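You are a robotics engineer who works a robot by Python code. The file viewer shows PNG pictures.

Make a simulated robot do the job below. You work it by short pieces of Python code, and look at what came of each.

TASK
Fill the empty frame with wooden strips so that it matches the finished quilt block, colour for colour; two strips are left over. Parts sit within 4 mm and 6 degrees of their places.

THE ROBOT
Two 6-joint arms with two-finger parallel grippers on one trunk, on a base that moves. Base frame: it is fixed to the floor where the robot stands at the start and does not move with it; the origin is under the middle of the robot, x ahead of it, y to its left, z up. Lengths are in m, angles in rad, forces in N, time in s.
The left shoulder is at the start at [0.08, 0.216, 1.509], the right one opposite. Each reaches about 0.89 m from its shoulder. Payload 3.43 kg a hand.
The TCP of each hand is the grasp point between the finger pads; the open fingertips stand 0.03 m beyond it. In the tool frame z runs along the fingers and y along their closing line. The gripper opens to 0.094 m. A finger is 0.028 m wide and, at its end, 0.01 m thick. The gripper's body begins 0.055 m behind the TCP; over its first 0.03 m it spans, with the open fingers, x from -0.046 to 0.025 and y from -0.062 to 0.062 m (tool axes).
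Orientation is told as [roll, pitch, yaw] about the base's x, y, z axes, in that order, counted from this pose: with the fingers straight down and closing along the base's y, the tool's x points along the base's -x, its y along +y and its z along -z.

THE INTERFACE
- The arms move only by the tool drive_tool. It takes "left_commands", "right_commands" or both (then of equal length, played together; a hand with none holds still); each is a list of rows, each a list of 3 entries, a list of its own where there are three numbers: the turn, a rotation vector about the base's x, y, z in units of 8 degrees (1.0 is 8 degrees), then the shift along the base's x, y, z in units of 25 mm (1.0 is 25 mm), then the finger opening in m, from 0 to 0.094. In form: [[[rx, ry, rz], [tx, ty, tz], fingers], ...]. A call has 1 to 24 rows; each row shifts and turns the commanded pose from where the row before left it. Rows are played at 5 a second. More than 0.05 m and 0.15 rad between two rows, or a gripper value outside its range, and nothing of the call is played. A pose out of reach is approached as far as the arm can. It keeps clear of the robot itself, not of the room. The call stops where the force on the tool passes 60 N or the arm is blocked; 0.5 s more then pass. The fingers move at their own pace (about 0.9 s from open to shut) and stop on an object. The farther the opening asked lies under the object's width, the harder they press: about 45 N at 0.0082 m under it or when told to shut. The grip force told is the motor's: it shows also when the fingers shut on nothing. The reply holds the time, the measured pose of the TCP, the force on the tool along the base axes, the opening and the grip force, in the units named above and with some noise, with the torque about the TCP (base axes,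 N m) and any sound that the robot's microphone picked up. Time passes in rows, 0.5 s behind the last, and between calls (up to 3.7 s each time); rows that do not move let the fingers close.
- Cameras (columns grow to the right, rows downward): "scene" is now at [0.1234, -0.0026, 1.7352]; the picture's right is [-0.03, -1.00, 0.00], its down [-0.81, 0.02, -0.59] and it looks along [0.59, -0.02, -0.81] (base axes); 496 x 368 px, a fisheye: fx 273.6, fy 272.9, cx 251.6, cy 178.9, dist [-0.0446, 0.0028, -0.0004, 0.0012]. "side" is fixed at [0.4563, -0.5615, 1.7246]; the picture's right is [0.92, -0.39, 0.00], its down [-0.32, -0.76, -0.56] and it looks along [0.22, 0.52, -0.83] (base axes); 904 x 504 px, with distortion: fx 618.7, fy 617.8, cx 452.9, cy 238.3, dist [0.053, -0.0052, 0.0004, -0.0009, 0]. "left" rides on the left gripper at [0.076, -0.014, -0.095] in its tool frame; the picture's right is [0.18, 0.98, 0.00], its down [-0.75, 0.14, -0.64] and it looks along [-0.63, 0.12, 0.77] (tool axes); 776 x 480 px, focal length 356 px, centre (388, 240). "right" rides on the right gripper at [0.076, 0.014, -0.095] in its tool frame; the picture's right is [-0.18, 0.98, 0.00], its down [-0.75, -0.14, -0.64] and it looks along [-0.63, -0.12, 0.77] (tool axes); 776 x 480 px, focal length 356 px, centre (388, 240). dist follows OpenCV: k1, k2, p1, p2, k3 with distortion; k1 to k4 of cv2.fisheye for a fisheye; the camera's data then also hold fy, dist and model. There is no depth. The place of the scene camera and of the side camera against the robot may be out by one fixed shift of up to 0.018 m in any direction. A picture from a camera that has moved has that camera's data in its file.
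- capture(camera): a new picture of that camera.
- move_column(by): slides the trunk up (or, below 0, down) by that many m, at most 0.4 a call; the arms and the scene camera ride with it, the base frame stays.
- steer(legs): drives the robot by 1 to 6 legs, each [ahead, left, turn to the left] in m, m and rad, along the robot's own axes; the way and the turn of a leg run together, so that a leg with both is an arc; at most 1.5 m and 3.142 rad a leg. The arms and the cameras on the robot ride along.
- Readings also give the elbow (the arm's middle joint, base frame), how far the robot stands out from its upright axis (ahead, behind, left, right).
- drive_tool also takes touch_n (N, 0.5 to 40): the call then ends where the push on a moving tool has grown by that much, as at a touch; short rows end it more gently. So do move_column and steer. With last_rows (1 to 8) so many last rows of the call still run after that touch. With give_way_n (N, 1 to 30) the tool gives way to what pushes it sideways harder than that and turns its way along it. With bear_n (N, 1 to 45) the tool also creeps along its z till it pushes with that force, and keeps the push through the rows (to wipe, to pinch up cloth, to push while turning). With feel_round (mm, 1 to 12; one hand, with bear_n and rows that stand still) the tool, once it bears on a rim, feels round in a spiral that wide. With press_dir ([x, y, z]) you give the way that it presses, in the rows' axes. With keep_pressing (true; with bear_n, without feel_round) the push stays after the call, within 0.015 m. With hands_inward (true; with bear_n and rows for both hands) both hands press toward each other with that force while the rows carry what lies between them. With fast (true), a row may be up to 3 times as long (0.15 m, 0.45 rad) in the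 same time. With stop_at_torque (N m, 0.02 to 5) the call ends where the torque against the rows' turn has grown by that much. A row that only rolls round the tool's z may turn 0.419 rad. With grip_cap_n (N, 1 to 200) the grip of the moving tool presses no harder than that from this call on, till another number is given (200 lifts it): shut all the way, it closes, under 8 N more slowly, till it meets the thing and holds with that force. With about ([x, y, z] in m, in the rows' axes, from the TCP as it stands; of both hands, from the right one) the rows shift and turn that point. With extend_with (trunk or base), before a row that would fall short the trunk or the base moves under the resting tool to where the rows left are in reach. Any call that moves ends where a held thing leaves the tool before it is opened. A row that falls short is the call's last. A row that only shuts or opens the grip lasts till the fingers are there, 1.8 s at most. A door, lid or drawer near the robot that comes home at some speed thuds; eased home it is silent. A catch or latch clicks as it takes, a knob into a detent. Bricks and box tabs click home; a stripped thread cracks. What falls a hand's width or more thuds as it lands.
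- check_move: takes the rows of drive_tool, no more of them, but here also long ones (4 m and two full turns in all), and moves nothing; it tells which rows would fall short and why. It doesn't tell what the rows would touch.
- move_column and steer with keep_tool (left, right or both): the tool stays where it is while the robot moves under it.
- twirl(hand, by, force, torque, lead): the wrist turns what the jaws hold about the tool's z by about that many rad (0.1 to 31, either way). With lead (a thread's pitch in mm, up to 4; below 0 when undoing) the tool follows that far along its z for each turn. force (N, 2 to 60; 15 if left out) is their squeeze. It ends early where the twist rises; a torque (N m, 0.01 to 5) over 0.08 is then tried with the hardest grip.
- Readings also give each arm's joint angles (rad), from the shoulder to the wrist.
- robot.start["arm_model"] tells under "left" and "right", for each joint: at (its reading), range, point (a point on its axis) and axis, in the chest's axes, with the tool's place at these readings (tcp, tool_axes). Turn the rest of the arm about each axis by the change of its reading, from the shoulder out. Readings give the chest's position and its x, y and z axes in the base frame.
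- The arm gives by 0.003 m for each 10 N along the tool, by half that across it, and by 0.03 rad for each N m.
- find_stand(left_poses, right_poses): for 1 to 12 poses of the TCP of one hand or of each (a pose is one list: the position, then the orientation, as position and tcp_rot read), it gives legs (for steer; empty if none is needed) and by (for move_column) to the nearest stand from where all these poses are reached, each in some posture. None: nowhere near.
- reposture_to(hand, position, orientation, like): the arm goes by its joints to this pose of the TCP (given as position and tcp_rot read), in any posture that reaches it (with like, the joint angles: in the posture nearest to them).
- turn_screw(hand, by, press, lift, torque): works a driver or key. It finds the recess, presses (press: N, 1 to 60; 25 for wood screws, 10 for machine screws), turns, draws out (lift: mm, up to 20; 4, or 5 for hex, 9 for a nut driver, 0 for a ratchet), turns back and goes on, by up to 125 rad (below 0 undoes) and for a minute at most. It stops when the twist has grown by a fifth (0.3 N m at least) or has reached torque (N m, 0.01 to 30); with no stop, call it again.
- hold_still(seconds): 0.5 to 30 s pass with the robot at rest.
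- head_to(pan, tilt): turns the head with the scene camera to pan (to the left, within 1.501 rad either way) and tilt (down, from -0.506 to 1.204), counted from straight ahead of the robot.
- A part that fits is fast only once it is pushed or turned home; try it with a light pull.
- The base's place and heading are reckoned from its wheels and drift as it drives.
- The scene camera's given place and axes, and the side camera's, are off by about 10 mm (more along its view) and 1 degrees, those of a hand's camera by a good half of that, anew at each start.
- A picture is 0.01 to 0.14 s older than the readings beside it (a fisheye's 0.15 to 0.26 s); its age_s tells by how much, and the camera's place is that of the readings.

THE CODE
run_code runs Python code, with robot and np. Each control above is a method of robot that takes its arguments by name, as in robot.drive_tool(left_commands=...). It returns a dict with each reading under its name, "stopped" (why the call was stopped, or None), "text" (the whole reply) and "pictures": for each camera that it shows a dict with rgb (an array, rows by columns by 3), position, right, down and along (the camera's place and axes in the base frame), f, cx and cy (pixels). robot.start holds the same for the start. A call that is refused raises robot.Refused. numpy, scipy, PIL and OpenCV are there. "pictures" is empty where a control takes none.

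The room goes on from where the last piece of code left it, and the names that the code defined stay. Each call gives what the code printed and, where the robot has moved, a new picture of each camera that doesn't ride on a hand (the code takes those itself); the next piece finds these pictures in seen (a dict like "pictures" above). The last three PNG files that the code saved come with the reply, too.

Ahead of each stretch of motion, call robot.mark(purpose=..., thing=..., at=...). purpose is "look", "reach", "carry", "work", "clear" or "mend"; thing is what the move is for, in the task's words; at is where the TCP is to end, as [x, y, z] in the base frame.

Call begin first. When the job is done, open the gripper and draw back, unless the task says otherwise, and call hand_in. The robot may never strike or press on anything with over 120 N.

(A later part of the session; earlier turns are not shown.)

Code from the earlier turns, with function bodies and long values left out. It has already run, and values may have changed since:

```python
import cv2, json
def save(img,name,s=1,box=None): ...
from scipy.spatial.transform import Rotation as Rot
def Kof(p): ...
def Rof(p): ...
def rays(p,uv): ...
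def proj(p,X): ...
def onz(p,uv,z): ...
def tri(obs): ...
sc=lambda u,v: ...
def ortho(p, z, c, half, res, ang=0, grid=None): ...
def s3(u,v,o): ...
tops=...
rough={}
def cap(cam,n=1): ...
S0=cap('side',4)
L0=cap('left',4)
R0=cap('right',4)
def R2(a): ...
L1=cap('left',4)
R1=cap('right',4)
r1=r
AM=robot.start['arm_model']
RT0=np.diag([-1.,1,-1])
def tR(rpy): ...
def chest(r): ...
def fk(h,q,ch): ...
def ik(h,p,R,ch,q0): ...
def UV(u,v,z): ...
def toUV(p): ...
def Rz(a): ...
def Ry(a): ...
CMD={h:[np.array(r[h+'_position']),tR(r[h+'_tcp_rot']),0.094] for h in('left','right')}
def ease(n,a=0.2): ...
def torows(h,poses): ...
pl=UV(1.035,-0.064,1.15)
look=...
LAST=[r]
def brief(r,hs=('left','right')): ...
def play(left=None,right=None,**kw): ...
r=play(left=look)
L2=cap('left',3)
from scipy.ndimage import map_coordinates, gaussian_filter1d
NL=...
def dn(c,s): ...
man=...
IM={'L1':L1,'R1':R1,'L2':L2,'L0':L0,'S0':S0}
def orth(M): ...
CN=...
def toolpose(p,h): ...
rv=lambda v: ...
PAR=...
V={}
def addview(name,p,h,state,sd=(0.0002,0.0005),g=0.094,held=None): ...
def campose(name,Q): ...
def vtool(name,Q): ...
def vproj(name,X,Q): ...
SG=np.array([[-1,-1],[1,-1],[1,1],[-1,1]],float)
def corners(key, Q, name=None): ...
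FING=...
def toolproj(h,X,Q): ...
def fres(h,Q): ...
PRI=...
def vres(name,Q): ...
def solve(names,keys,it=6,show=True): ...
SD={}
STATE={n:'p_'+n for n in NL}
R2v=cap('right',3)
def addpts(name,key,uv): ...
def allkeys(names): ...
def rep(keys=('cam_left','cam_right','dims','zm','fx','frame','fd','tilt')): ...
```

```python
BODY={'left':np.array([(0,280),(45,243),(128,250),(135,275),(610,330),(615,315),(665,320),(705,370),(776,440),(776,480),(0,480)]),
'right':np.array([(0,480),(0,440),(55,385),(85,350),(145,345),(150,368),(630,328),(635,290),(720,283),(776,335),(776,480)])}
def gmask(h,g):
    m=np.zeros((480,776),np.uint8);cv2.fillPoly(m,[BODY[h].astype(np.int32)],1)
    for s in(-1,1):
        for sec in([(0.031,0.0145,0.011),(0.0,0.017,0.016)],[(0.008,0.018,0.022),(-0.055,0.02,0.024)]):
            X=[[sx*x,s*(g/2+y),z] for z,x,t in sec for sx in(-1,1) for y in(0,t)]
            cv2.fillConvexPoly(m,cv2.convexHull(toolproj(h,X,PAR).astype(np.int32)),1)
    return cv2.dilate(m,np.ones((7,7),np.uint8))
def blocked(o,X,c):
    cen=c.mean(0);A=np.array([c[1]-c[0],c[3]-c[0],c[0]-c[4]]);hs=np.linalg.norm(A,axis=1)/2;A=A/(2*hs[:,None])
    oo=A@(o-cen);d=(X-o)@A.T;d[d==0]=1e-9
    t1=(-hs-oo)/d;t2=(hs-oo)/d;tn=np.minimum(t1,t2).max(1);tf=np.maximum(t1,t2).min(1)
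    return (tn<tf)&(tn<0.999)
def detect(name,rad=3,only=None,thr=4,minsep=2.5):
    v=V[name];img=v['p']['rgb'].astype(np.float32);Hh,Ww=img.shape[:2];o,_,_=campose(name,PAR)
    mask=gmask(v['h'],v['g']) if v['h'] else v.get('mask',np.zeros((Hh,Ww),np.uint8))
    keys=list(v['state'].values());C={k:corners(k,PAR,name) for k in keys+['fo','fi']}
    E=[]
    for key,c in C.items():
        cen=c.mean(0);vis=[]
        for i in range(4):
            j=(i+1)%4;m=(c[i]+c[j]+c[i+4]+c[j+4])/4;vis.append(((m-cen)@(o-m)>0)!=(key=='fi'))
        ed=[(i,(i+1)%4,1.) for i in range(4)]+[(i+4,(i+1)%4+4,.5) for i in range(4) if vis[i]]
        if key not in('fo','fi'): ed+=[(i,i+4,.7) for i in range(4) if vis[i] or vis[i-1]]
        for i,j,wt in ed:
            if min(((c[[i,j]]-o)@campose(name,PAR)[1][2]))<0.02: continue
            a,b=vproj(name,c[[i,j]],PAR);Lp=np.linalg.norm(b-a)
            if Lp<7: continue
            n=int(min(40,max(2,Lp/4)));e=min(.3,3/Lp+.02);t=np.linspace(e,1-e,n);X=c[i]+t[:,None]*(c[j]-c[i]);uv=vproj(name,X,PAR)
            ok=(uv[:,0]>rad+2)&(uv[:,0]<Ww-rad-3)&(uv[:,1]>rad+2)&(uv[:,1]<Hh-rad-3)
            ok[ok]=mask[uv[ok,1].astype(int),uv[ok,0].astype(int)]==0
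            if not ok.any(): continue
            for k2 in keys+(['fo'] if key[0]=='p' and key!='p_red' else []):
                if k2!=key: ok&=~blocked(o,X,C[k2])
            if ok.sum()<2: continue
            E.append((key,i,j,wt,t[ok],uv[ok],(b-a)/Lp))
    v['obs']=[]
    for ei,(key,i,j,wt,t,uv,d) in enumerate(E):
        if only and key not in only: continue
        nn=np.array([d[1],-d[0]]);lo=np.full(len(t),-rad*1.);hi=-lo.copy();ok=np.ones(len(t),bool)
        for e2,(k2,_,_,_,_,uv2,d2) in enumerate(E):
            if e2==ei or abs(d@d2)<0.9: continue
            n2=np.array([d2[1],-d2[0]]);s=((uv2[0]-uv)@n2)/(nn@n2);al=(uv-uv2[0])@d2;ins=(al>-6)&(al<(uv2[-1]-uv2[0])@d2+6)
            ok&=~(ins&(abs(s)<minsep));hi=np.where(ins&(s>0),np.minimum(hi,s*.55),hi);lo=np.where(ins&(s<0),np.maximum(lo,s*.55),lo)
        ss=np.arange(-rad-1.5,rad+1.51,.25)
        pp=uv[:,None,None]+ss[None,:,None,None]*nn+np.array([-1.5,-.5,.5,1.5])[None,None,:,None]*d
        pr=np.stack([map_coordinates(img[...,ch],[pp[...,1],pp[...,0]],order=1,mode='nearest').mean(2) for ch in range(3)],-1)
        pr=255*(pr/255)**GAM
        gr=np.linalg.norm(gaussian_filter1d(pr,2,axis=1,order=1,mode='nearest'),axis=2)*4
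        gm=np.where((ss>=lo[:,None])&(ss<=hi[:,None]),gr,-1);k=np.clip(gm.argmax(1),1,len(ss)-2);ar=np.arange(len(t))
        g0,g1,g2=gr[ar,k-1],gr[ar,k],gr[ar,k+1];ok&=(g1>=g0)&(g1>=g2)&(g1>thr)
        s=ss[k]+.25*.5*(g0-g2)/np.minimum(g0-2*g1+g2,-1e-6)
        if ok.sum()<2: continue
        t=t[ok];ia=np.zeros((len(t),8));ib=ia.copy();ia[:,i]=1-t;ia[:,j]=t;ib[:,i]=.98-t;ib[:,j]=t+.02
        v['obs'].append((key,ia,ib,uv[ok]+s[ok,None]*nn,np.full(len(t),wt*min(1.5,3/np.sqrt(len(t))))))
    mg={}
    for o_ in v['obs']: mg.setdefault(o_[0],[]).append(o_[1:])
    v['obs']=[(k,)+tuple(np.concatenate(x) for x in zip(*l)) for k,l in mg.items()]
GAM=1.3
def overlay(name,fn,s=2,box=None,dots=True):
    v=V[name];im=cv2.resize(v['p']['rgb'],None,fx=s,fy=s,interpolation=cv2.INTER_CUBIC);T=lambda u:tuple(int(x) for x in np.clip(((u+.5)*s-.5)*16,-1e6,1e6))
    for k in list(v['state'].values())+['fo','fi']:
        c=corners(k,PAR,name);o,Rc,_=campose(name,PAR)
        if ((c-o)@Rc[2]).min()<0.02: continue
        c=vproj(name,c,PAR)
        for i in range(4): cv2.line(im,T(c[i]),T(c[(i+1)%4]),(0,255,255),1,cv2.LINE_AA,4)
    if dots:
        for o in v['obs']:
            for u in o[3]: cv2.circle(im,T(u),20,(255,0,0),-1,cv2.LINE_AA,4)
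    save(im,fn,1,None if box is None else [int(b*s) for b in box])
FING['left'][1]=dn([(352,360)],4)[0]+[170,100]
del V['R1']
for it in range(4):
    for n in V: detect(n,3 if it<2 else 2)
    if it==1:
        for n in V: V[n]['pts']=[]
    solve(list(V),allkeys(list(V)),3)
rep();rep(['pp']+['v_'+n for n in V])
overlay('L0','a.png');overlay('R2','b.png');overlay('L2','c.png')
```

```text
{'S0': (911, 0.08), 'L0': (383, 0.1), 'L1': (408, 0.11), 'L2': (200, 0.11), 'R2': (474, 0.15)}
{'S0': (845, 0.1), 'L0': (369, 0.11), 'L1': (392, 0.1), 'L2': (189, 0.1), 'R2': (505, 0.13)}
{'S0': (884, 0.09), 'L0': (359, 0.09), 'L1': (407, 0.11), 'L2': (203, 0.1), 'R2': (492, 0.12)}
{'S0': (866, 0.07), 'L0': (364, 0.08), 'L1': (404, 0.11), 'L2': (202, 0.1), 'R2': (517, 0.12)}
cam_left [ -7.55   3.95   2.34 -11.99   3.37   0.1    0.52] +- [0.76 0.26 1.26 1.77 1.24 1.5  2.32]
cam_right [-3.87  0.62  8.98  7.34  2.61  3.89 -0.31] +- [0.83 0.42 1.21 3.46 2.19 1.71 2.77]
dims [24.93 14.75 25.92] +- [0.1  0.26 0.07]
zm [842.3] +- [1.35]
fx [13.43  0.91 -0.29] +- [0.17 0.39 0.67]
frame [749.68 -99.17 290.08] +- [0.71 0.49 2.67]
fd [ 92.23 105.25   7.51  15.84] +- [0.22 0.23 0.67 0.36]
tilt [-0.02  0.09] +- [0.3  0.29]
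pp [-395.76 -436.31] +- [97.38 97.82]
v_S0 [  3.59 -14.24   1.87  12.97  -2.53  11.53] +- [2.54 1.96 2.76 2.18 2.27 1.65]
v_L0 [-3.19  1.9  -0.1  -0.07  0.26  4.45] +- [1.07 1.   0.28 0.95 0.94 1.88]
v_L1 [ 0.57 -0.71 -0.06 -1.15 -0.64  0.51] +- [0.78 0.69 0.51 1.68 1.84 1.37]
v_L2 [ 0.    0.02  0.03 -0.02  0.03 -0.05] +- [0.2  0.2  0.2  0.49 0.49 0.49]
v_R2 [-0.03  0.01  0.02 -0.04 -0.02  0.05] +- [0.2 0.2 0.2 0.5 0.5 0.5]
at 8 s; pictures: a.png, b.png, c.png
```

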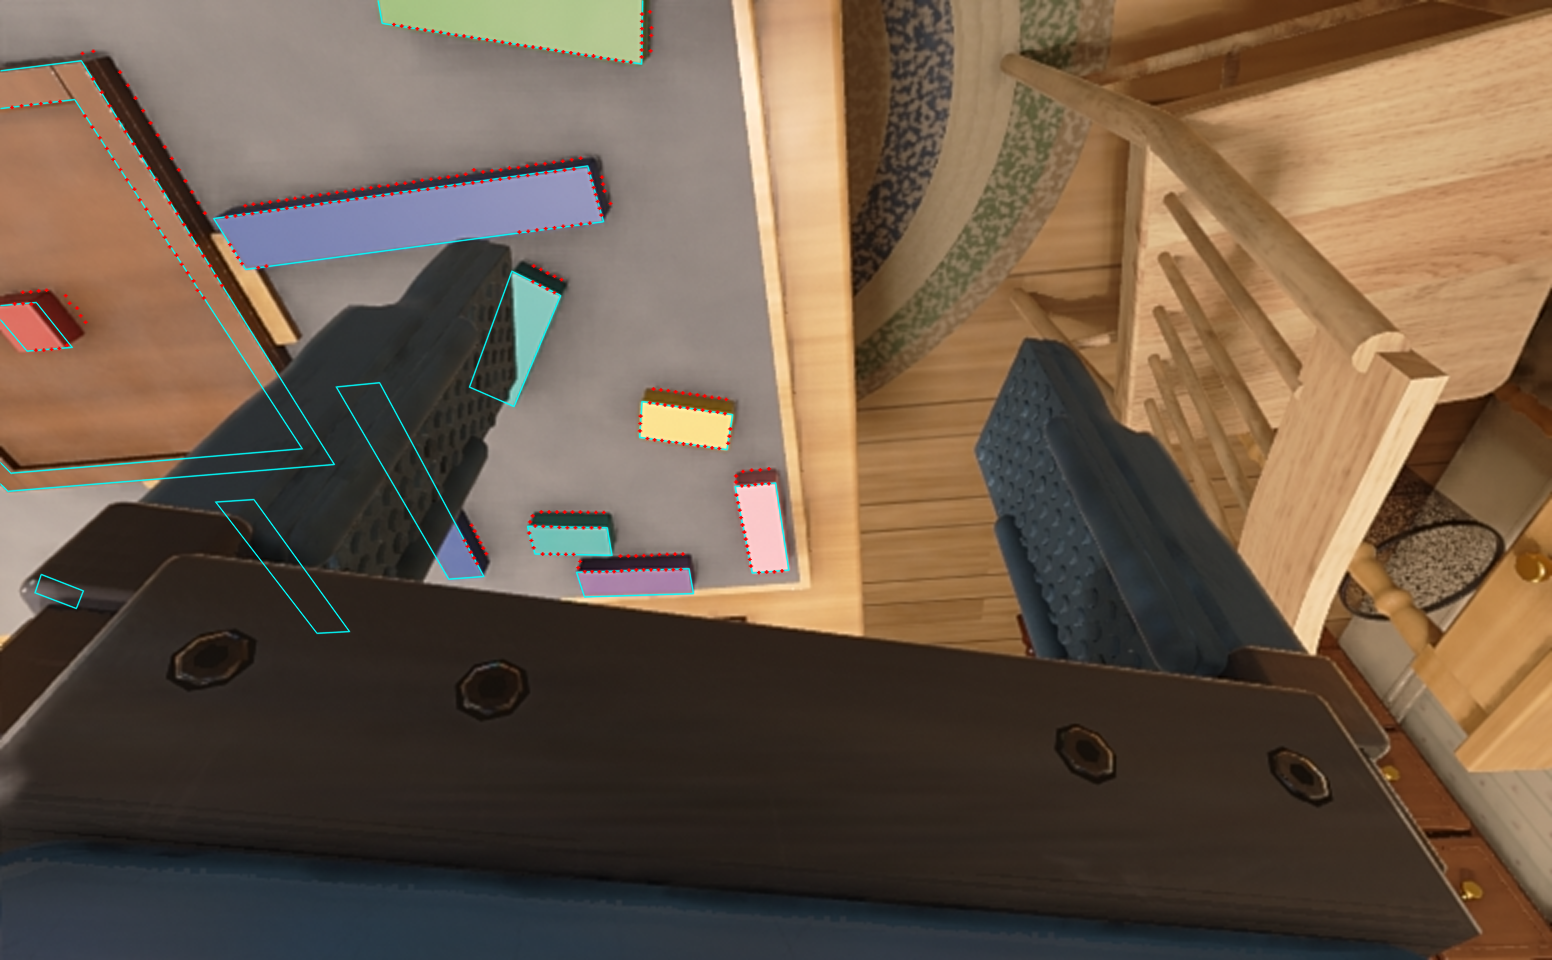

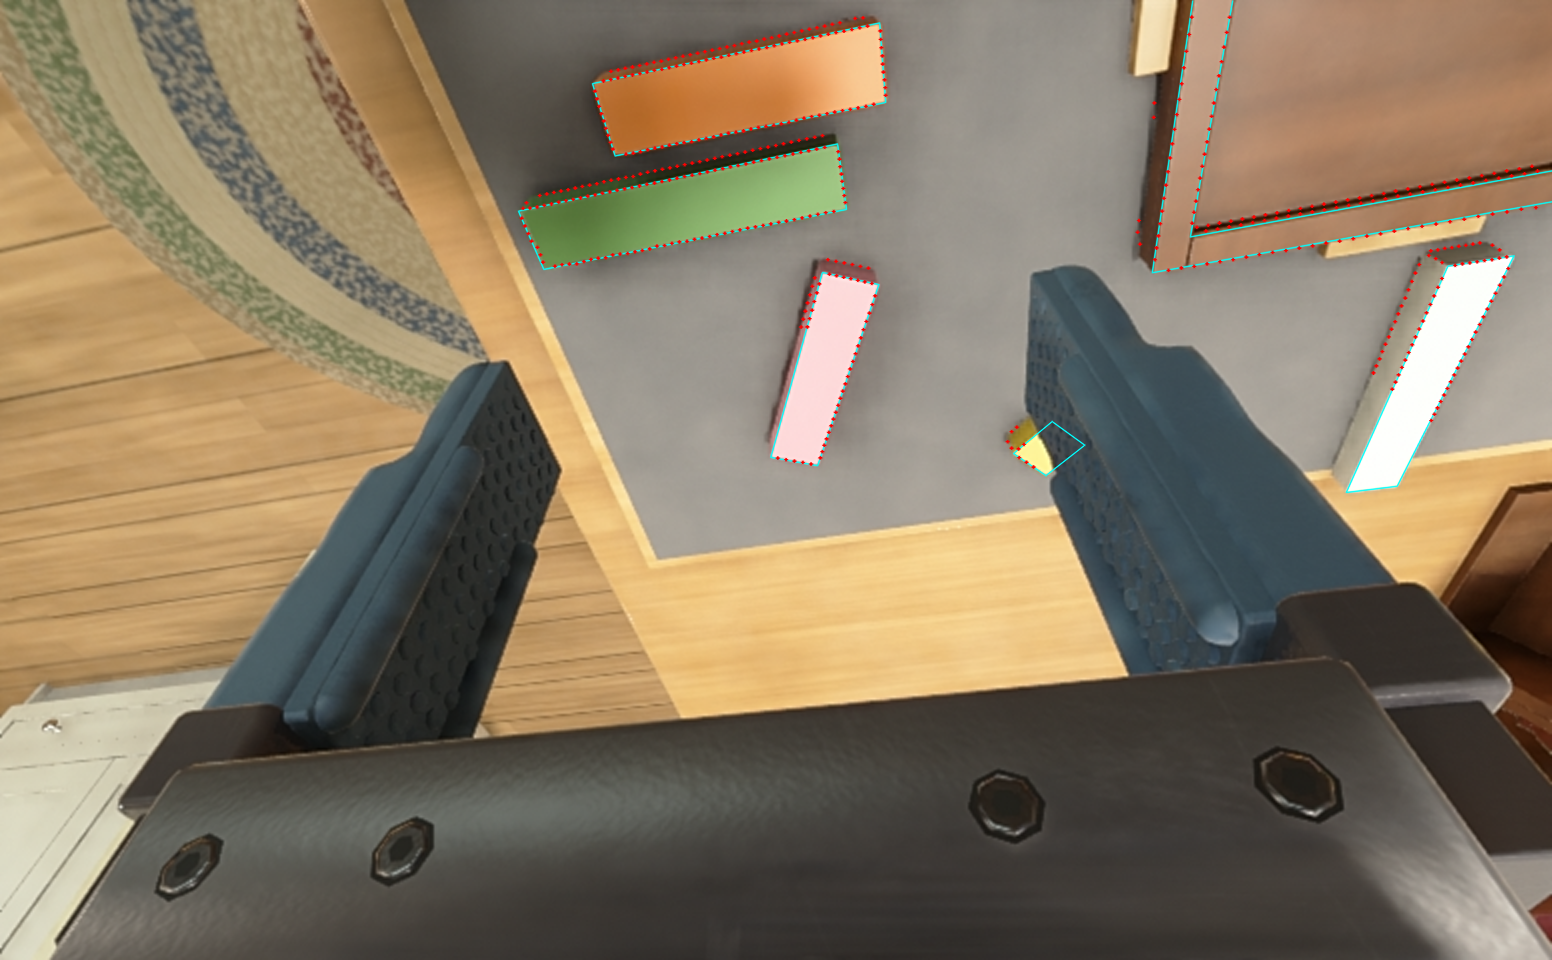

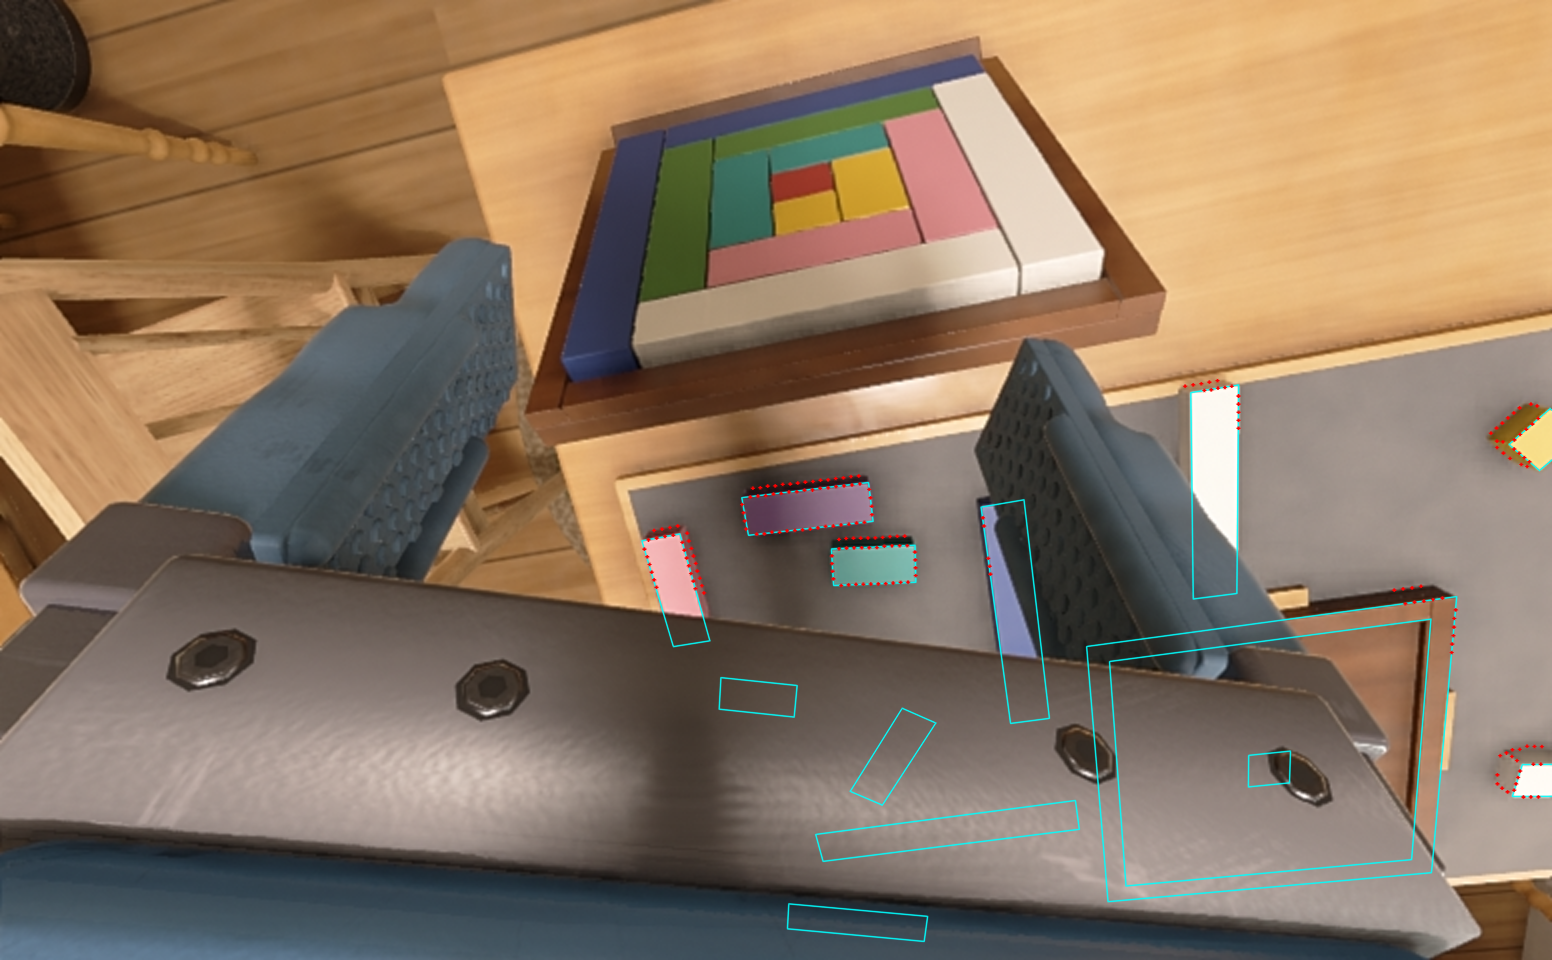

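```python
PAR['fd'][2]=0.010;PRI['fd']=(np.array([.0925,.1055,.010,.016]),np.array([.002]*4));PRI['dims']=(np.array([.025,.015,.026]),np.array([.001]*3))
PAR['p_red']=PAR['frame'].copy()
def refit(names=None,n=2,rad=2):
    names=names or list(V)
    for it in range(n):
        for k in names: detect(k,rad)
        solve(list(V),allkeys(list(V)),2,show=it==n-1)
refit();rep();rep(['p_red'])
for n in NL: p=PAR['p_'+n];print(n,p[:2],toUV(p),round(np.degrees(p[2]-PAR['frame'][2]),1))
CELL={'yel1':(0,-1,0),'yel2':(-1,-.5,0),'teal2':(-.5,1,90),'teal3':(1,0,0),'pink3':(0,-2,90),'pink4':(-2,-.5,0),'green4':(-.5,2,90),'green5':(2,0,0),'white5':(0,-3,90),'white6':(-3,-.5,0),'blue6':(-.5,3,90),'blue7':(3,0,0)} # (left, ahead, direction)
def yawof(R): M=R@RT0;return np.arctan2(M[1,0],M[0,0])
def near(a,ref,per): return a+per*np.round((ref-a)/per)
def grasp(n,ydeg,off,depth):
    x,y,a=PAR['p_'+n];yw=near(a,PAR['frame'][2]+np.radians(ydeg),np.pi/2);R=Rz(yw)@RT0
    return np.array([x,y,PAR['zm'][0]+PAR['dims'][1]-depth+0.03])+R[:,0]*off,R
def line(h,p1,R1,g1,n,a=0.3):
    p0,R0_,g0=CMD[h];w=Rot.from_matrix(R1@R0_.T).as_rotvec()
    return [(p0+(p1-p0)*s,rv(w*s)@R0_,g1) for s in ease(n,a)]
ch=chest(LAST[-1]);chl=(ch[0]-[0,0,0.115],ch[1])
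for n,h,y,off,d in[('yel1','right',43,.004,.009),('yel2','left',165,.004,.009),('teal2','left',-6,-.004,.009),('pink3','left',91,.004,.009),('green4','left',76,0,.005),('white5','left',0,.025,.005),('white6','right',82,0,.005)]:
    p,R=grasp(n,y,off,d);q0=np.array(AM[h]['at']);q0[6]=np.radians(y)*(1 if h=='left' else -1)
    print(n,ik(h,p,R,chl,q0),round(ik(h,p+[0,0,.04],R,chl,q0)[1],4))
gl=grasp('yel2',165,.004,.009);gr=grasp('yel1',43,.004,.009)
pL=line('left',np.r_[gl[0][:2],1.06],gl[1],0.094,10);pR=line('right',np.r_[gr[0][:2],1.045],gr[1],0.055,10)
z0=CMD['left'][0][2];ss=ease(10,.3);pL=[(np.r_[p[:2],z0+(1.06-z0)*s**1.7],R,g) for (p,R,g),s in zip(pL,ss)]
print(robot.check_move(left_commands=torows('left',pL),right_commands=torows('right',pR))['text'])
```

```text
{'S0': (791, 0.08), 'L0': (374, 0.09), 'L1': (404, 0.11), 'L2': (202, 0.1), 'R2': (519, 0.12)}
cam_left [ -7.53   3.91   2.32 -11.97   3.16  -0.06   0.66] +- [0.77 0.27 1.26 1.78 1.25 1.5  2.33]
cam_right [-3.92  0.65  8.96  6.98  2.91  3.54 -0.36] +- [0.83 0.42 1.22 3.47 2.19 1.72 2.77]
dims [24.92 14.78 25.92] +- [0.1  0.24 0.08]
zm [842.22] +- [1.35]
fx [13.43  0.92 -0.27] +- [0.17 0.39 0.67]
frame [749.52 -99.17 289.42] +- [0.71 0.49 2.75]
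fd [ 92.24 105.31   9.81  15.95] +- [0.24 0.23 0.47 0.35]
tilt [-0.01  0.07] +- [0.3  0.29]
p_red [749.89 -99.   288.6 ] +- [ 0.81  0.62 27.27]
yel1 [ 0.9771 -0.1807] [ 0.8879 -0.4461] 42.7
yel2 [0.754 0.234] [0.7894 0.0144] -105.7
teal2 [0.8591 0.1701] [ 0.8725 -0.0763] -97.0
teal3 [0.7184 0.1394] [ 0.7288 -0.0666] -36.2
pink3 [0.8259 0.292 ] [0.8746 0.05  ] 0.8
pink4 [ 0.9462 -0.3021] [ 0.8244 -0.5541] -24.0
green4 [0.5672 0.1449] [ 0.5851 -0.0191] -103.7
green5 [ 0.8729 -0.367 ] [ 0.7359 -0.5959] -90.1
white5 [ 0.9255 -0.0184] [ 0.8836 -0.2758] -0.9
white6 [ 0.7704 -0.3312] [ 0.6474 -0.533 ] -97.6
blue6 [0.8343 0.0775] [ 0.8228 -0.1583] 0.5
blue7 [0.6616 0.0942] [ 0.6616 -0.0941] -88.3
purple [0.8914 0.2146] [ 0.9159 -0.0426] -93.0
orange [ 0.8289 -0.3464] [ 0.6993 -0.5638] -91.1
red [ 0.7499 -0.099 ] [ 0.6925 -0.3043] -0.0
yel1 (array([-0.1085,  0.7306,  0.    ,  0.7482,  0.0002, -1.4786, -0.6513]), np.float64(4.575979740608276e-12)) 0.0
yel2 (array([ 0.1904,  0.3917,  0.    ,  1.3249, -0.0001, -1.7166,  2.6919]), np.float64(3.988353121532903e-15)) 0.0
teal2 (array([ 0.0066,  0.6577,  0.    ,  0.8812, -0.    , -1.5389, -0.1145]), np.float64(5.381277531219174e-10)) 0.0
pink3 (array([ 0.2204,  0.7104,  0.    ,  0.7855, -0.    , -1.4959,  1.3795]), np.float64(4.2726789607667294e-14)) 0.0
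green4 (array([ 0.2112, -0.1933,  0.    ,  2.0545, -0.0001, -1.8612,  1.1352]), np.float64(4.3984035026458e-09)) 0.0
white5 (array([-0.3406,  0.7378,  0.    ,  0.7474, -0.    , -1.4852,  0.3391]), np.float64(2.8137174379280646e-09)) 0.0
white6 (array([ 0.0673, -0.0254,  0.    ,  1.8882,  0.0002, -1.8626, -1.5196]), np.float64(2.9291616937776285e-10)) 0.0
every row is in reach
at 8 s; pictures: scene, side
```

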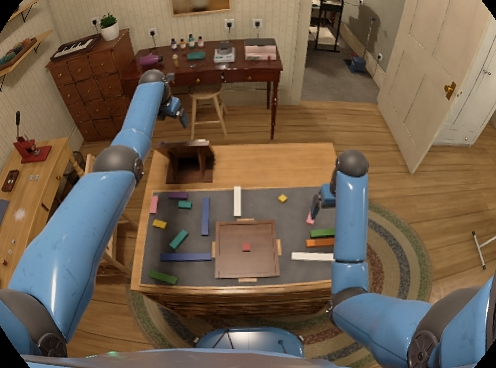

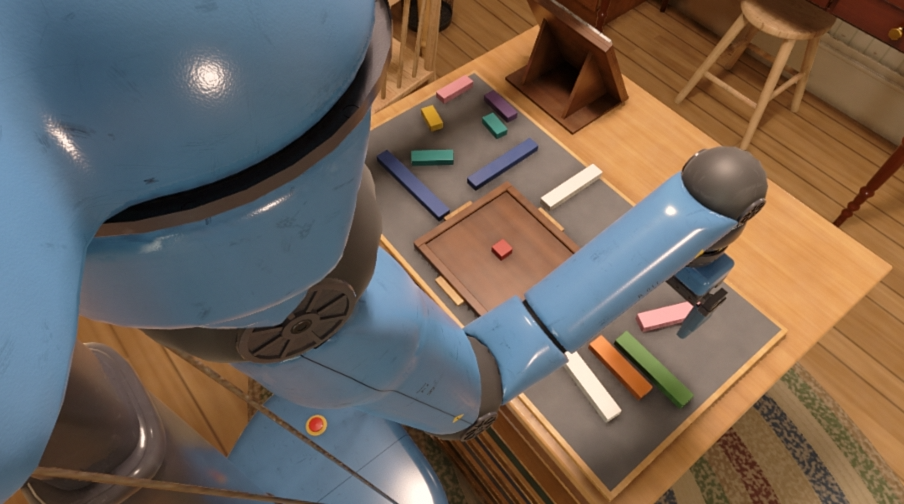

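```python
fl=lambda p:[float(x) for x in p]
CNT={'left':3,'right':3}
def snap(h,sd=(0.0002,0.0005)):
    nm=h[0].upper()+str(CNT[h]);CNT[h]+=1
    st={n:k for n,k in STATE.items() if k[0]!='h' or HELD.get(h)==n}
    addview(nm,cap(h,3),h,st,sd,g=LAST[-1][h+'_grip_width']);t,Rt=V[nm]['T']
    print(nm,'tool',t,'vs cmd mm',np.round((t-CMD[h][0])*1e3,2),'mrad',np.round(Rot.from_matrix(Rt@CMD[h][1].T).as_rotvec()*1e3,1))
    return nm
HELD={}
pL=[(p,R,0.076) for p,R,g in pL]
robot.mark(purpose='reach',thing='yellow wooden strips',at=fl(gr[0]))
r=play(left=pL,right=pR);a=snap('left',(.0005,.001));b=snap('right',(.0005,.001))
r=robot.move_column(by=-0.115);LAST.append(r)
for h in CMD: CMD[h][0]=CMD[h][0]-[0,0,0.115]
brief(r);c=snap('left',(.0003,.001));d=snap('right',(.0003,.001))
for nm in(a,b,c,d): detect(nm,5)
solve(list(V),allkeys(list(V)),3);refit([a,b,c,d],2,3);refit(None,1);rep();rep(['v_'+n for n in V])
overlay(a,'a.png',1.5);overlay(c,'b.png',1.5);overlay(d,'c.png',1.5)
```

```text
t 10.8 stopped None chest z 1.5091
  left [0.7572, 0.232, 1.0612] [-0.004, 0.001, -3.126] err mm [-0.8 -2.1  1.2] rot [ 0.004 -0.001  0.   ] F [-0.2, 1.1, 0.4] grip 0.0759 0.1 q [0.187, 0.414, 0.0, 1.508, -0.003, -1.92, 2.695]
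  right [0.9745, -0.1851, 1.0427] [0.0, 0.004, 1.033] err mm [-0.6 -1.  -2.3] rot [-0.003  0.002 -0.001] F [-0.3, 0.1, 0.5] grip 0.0549 0.0 q [-0.11, 0.705, 0.0, 0.956, -0.002, -1.665, -0.649]
L3 tool [0.7575 0.2299 1.0617] vs cmd mm [-0.48 -4.23  1.72] mrad [3.4 0.9 0. ]
R3 tool [ 0.9765 -0.1852  1.0427] vs cmd mm [ 1.41 -1.03 -2.26] mrad [-1.6  1.4  0.2]
t 12.7 stopped None chest z 1.3928
  left [0.7578, 0.2335, 0.9467] [-0.004, 0.001, -3.126] err mm [-0.2 -0.6  1.7] rot [ 0.004 -0.001  0.   ] F [-0.2, -0.2, 0.4] grip 0.0759 0.1 q [0.187, 0.417, 0.0, 1.508, -0.003, -1.923, 2.695]
  right [0.9757, -0.1839, 0.9287] [0.0, 0.004, 1.033] err mm [ 0.6  0.2 -1.3] rot [-0.003  0.002 -0.001] F [0.6, 0.4, -0.4] grip 0.0549 0.0 q [-0.11, 0.707, 0.0, 0.958, -0.002, -1.667, -0.648]
L4 tool [0.7573 0.2316 0.9463] vs cmd mm [-0.75 -2.46  1.28] mrad [3.6 1.8 0.7]
R4 tool [ 0.9752 -0.1846  0.9284] vs cmd mm [ 0.14 -0.47 -1.58] mrad [-1.8  1.4 -2. ]
{'S0': (791, 0.07), 'L0': (374, 0.1), 'L1': (404, 0.11), 'L2': (202, 0.11), 'R2': (519, 0.13), 'L3': (614, 0.1), 'R3': (326, 0.12), 'L4': (376, 0.12), 'R4': (189, 0.24)}
{'S0': (791, 0.07), 'L0': (374, 0.1), 'L1': (404, 0.11), 'L2': (202, 0.11), 'R2': (519, 0.12), 'L3': (621, 0.1), 'R3': (346, 0.12), 'L4': (393, 0.12), 'R4': (189, 0.22)}
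{'S0': (797, 0.07), 'L0': (374, 0.11), 'L1': (403, 0.11), 'L2': (204, 0.11), 'R2': (510, 0.12), 'L3': (613, 0.1), 'R3': (338, 0.11), 'L4': (386, 0.12), 'R4': (188, 0.2)}
cam_left [ -6.84   3.98   1.4  -10.45   3.64   1.17   1.02] +- [0.43 0.21 0.84 1.14 0.8  0.99 1.8 ]
cam_right [-3.66  0.9   8.11  7.49  3.84  5.24 -1.13] +- [0.5  0.3  0.85 1.76 1.46 1.24 2.35]
dims [25.01 14.82 25.98] +- [0.06 0.15 0.05]
zm [842.86] +- [0.85]
fx [13.5   1.15 -0.64] +- [0.14 0.23 0.63]
frame [749.16 -99.57 290.18] +- [0.31 0.26 1.51]
fd [ 92.74 105.4    9.83  16.35] +- [0.13 0.12 0.27 0.21]
tilt [-0.06  0.12] +- [0.29 0.29]
v_S0 [  3.61 -15.56   4.33  13.63  -1.5   12.33] +- [2.16 1.65 2.12 1.91 2.04 1.29]
v_L0 [-4.63  1.9  -0.16  0.02  0.65  4.35] +- [0.86 0.62 0.26 0.91 0.89 1.26]
v_L1 [-0.41 -0.76  0.21 -1.22  0.34  0.57] +- [0.67 0.54 0.41 1.55 1.79 1.12]
v_L2 [-0.08 -0.07  0.1  -0.23  0.2  -0.03] +- [0.19 0.19 0.19 0.47 0.48 0.46]
v_R2 [-0.04 -0.11  0.04 -0.17 -0.01  0.11] +- [0.19 0.19 0.18 0.47 0.49 0.47]
v_L3 [-0.14  0.97 -0.69  0.96  0.39 -0.33] +- [0.31 0.29 0.31 0.82 0.88 0.7 ]
v_R3 [-0.57  0.26 -0.01  0.28  0.34 -0.17] +- [0.28 0.3  0.35 0.83 0.91 0.77]
v_L4 [ 0.28 -0.18 -0.02  0.04 -0.42  0.11] +- [0.25 0.24 0.23 0.8  0.88 0.76]
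v_R4 [ 0.31  0.2   0.1   0.07 -0.19  0.01] +- [0.23 0.24 0.24 0.85 0.95 0.83]
at 13 s; pictures: scene, side, a.png, b.png, c.png
```

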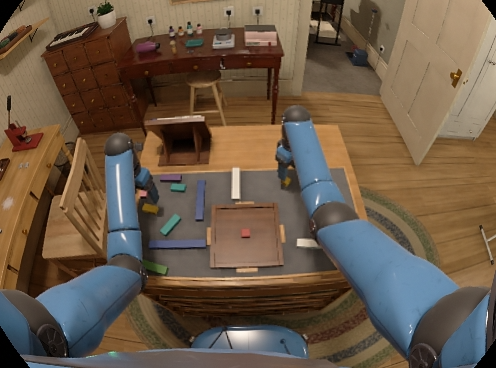

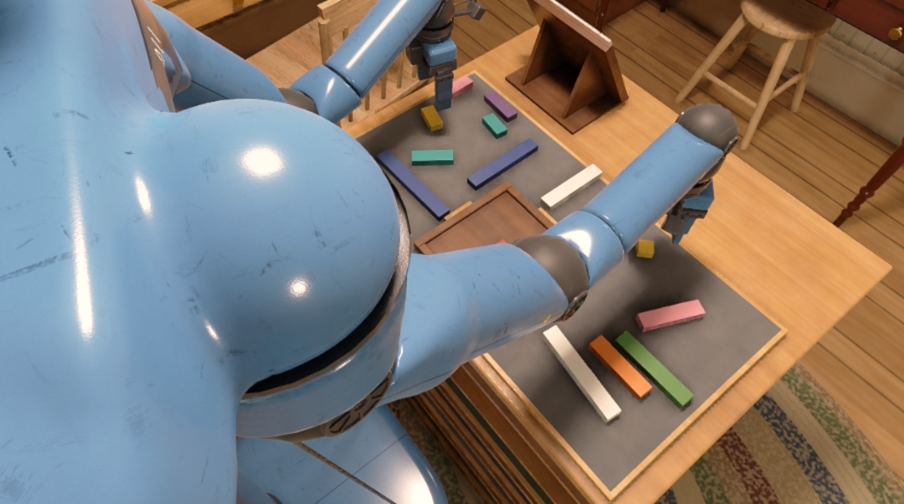

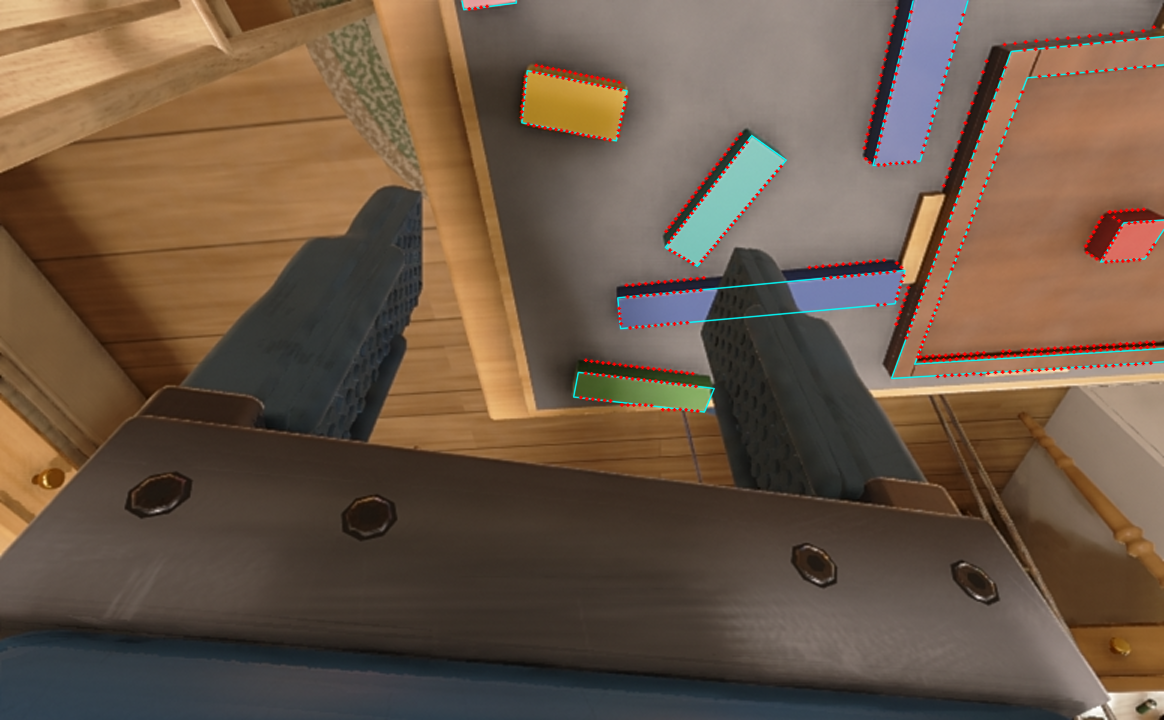

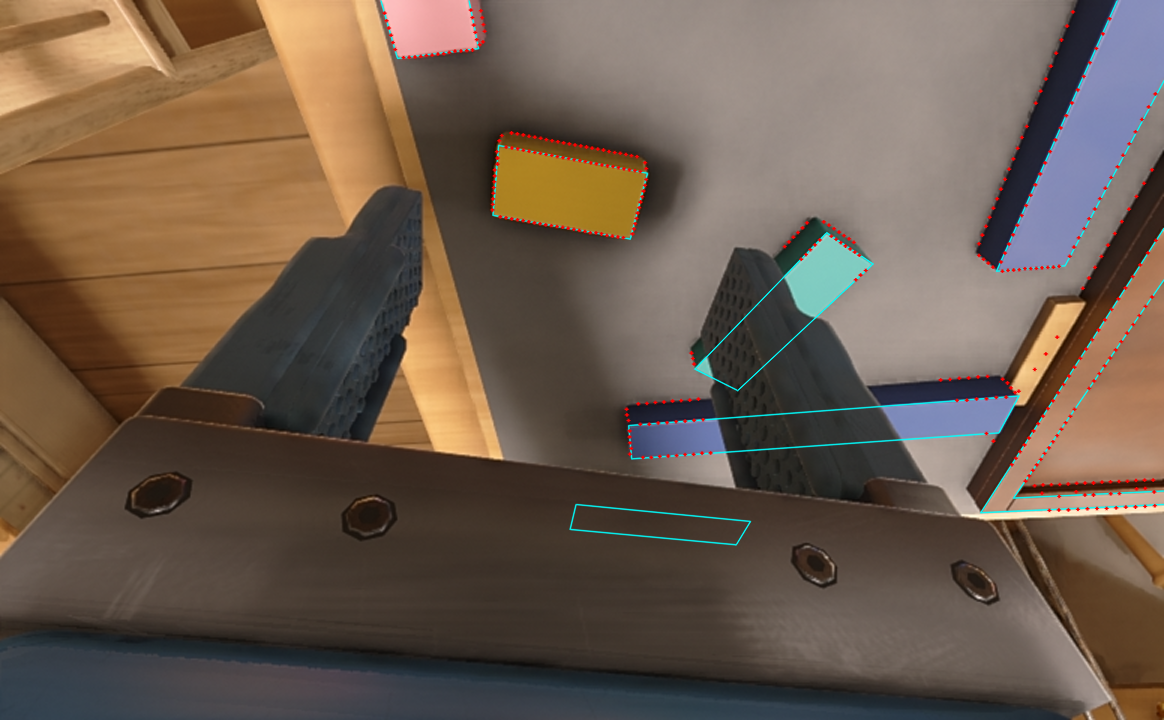

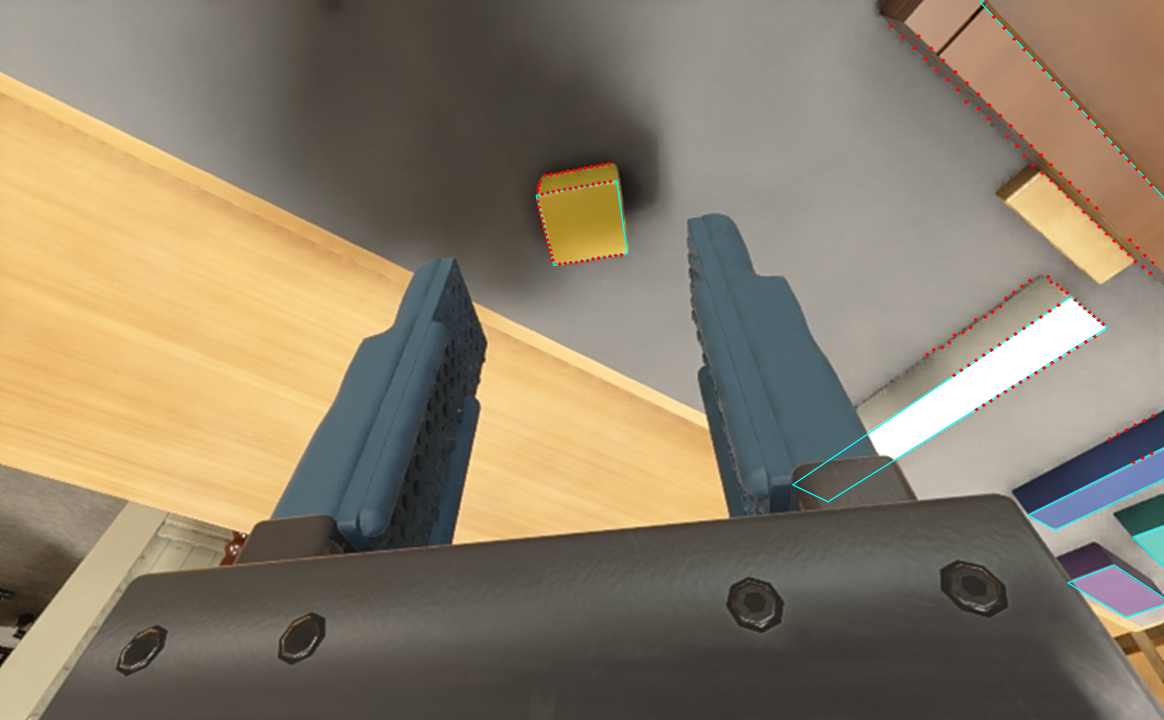

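```python
c=snap('left');d=snap('right')
refit([c,d],2,3);rep(['cam_left','cam_right','zm','v_'+c,'v_'+d])
def sync(h):
    t,Rt=toolpose(cap(h),h);CMD[h][0]=t;CMD[h][1]=Rt
sync('left');sync('right')
gl=grasp('yel2',165,.004,.009);gr=grasp('yel1',43,.004,.009)
pL=line('left',gl[0],gl[1],0.076,5);pR=line('right',gr[0],gr[1],0.055,5)
pL+=[(gl[0],gl[1],0.047)]*3;pR+=[(gr[0],gr[1],0.021)]*3
robot.mark(purpose='reach',thing='yellow wooden strips',at=fl(gr[0]))
r=play(left=pL,right=pR)
def take(h,n):
    t,Rt=toolpose(cap(h),h);M=Rt@RT0;x,y,a=PAR['p_'+n];z=PAR['zm'][0]+PAR['dims'][1]
    d=M.T@(np.array([x,y,z])-t);d0=d.copy();d[1]=0;ya=a-yawof(Rt);ya=near(0,ya,np.pi/2)%np.pi
    if n=='yel1': ya=0
    PAR['h_'+n]=np.r_[d,0,0,ya];PRI['h_'+n]=(PAR['h_'+n].copy(),np.array([.001,.001,.0007,.01,.01,.02]));STATE[n]='h_'+n;HELD[h]=n
    print('take',n,np.round(d0*1e3,2))
take('left','yel2');take('right','yel1')
c=snap('left');d=snap('right');refit([c,d],2,3);rep(['h_yel1','h_yel2','v_'+c,'v_'+d,'cam_left','cam_right','zm','dims'])
overlay(c,'b.png',1.5);overlay(d,'c.png',1.5)
```

```text
L5 tool [0.7573 0.2316 0.9463] vs cmd mm [-0.75 -2.46  1.28] mrad [3.6 1.8 0.7]
R5 tool [ 0.9752 -0.1846  0.9284] vs cmd mm [ 0.14 -0.47 -1.58] mrad [-1.8  1.4 -2. ]
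{'S0': (797, 0.07), 'L0': (374, 0.12), 'L1': (403, 0.11), 'L2': (204, 0.12), 'R2': (510, 0.12), 'L3': (613, 0.1), 'R3': (338, 0.11), 'L4': (386, 0.12), 'R4': (188, 0.17), 'L5': (391, 0.12), 'R5': (188, 0.19)}
cam_left [ -6.77   4.     1.32 -10.27   3.67   1.02   1.26] +- [0.38 0.2  0.78 1.05 0.76 0.94 1.68]
cam_right [-3.85  0.86  8.01  6.46  3.77  5.14 -1.8 ] +- [0.44 0.29 0.8  1.6  1.39 1.19 2.24]
zm [842.83] +- [0.79]
v_L5 [ 0.12 -0.06 -0.04 -0.01 -0.1   0.03] +- [0.16 0.16 0.16 0.45 0.48 0.44]
v_R5 [ 0.12  0.1   0.06  0.06 -0.02  0.  ] +- [0.16 0.16 0.16 0.47 0.49 0.46]
t 15.5 stopped None chest z 1.3928
  left [0.758, 0.235, 0.8781] [0.006, 0.006, -3.127] err mm [ 1.4  0.8 -0.6] rot [-0.006 -0.006 -0.005] F [0.4, 0.3, -0.6] grip 0.0505 17.6 q [0.195, 0.389, 0.0, 1.332, 0.007, -1.717, 2.688]
  right [0.974, -0.1833, 0.878] [0.002, 0.006, 1.033] err mm [-0.7  1.5 -0.7] rot [-0.004  0.005  0.001] F [-0.7, -0.6, 1.1] grip 0.0245 18.3 q [-0.11, 0.733, 0.0, 0.747, -0.002, -1.485, -0.649]
take yel2 [  3.93  -0.69 -19.95]
take yel1 [  3.25   1.57 -19.54]
L6 tool [0.7565 0.2336 0.8776] vs cmd mm [-0.15 -0.59 -1.03] mrad [-6.3 -4.7 -5.1]
R6 tool [ 0.9765 -0.1849  0.8772] vs cmd mm [ 1.78 -0.1  -1.45] mrad [-2.9  2.2  1. ]
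{'S0': (797, 0.07), 'L0': (374, 0.11), 'L1': (403, 0.12), 'L2': (204, 0.11), 'R2': (510, 0.12), 'L3': (613, 0.1), 'R3': (338, 0.13), 'L4': (386, 0.12), 'R4': (188, 0.2), 'L5': (391, 0.12), 'R5': (188, 0.22), 'L6': (166, 0.41), 'R6': (68, 0.26)}
h_yel1 [  4.69   0.01 -19.48  -1.41   8.49   5.92] +- [ 0.46  1.    0.59  9.67  8.55 14.81]
h_yel2 [   3.93    0.    -19.95    0.      0.   1570.8 ] +- 0.0
v_L6 [ 0.06  0.12 -0.49  0.93 -0.28  0.28] +- [0.15 0.14 0.15 0.45 0.49 0.43]
v_R6 [ 0.12  0.14  0.14  0.17  0.05 -0.11] +- [0.17 0.19 0.16 0.49 0.49 0.5 ]
cam_left [ -7.06   4.17   1.42 -10.92   4.1    1.38  -0.11] +- [0.34 0.19 0.67 0.92 0.72 0.9  1.49]
cam_right [-3.88  0.81  7.62  5.96  3.6   4.77 -1.71] +- [0.4  0.28 0.68 1.52 1.37 1.17 2.17]
zm [843.14] +- [0.66]
dims [24.96 14.96 26.  ] +- [0.05 0.11 0.04]
at 16 s; pictures: scene, side, b.png, c.png
```

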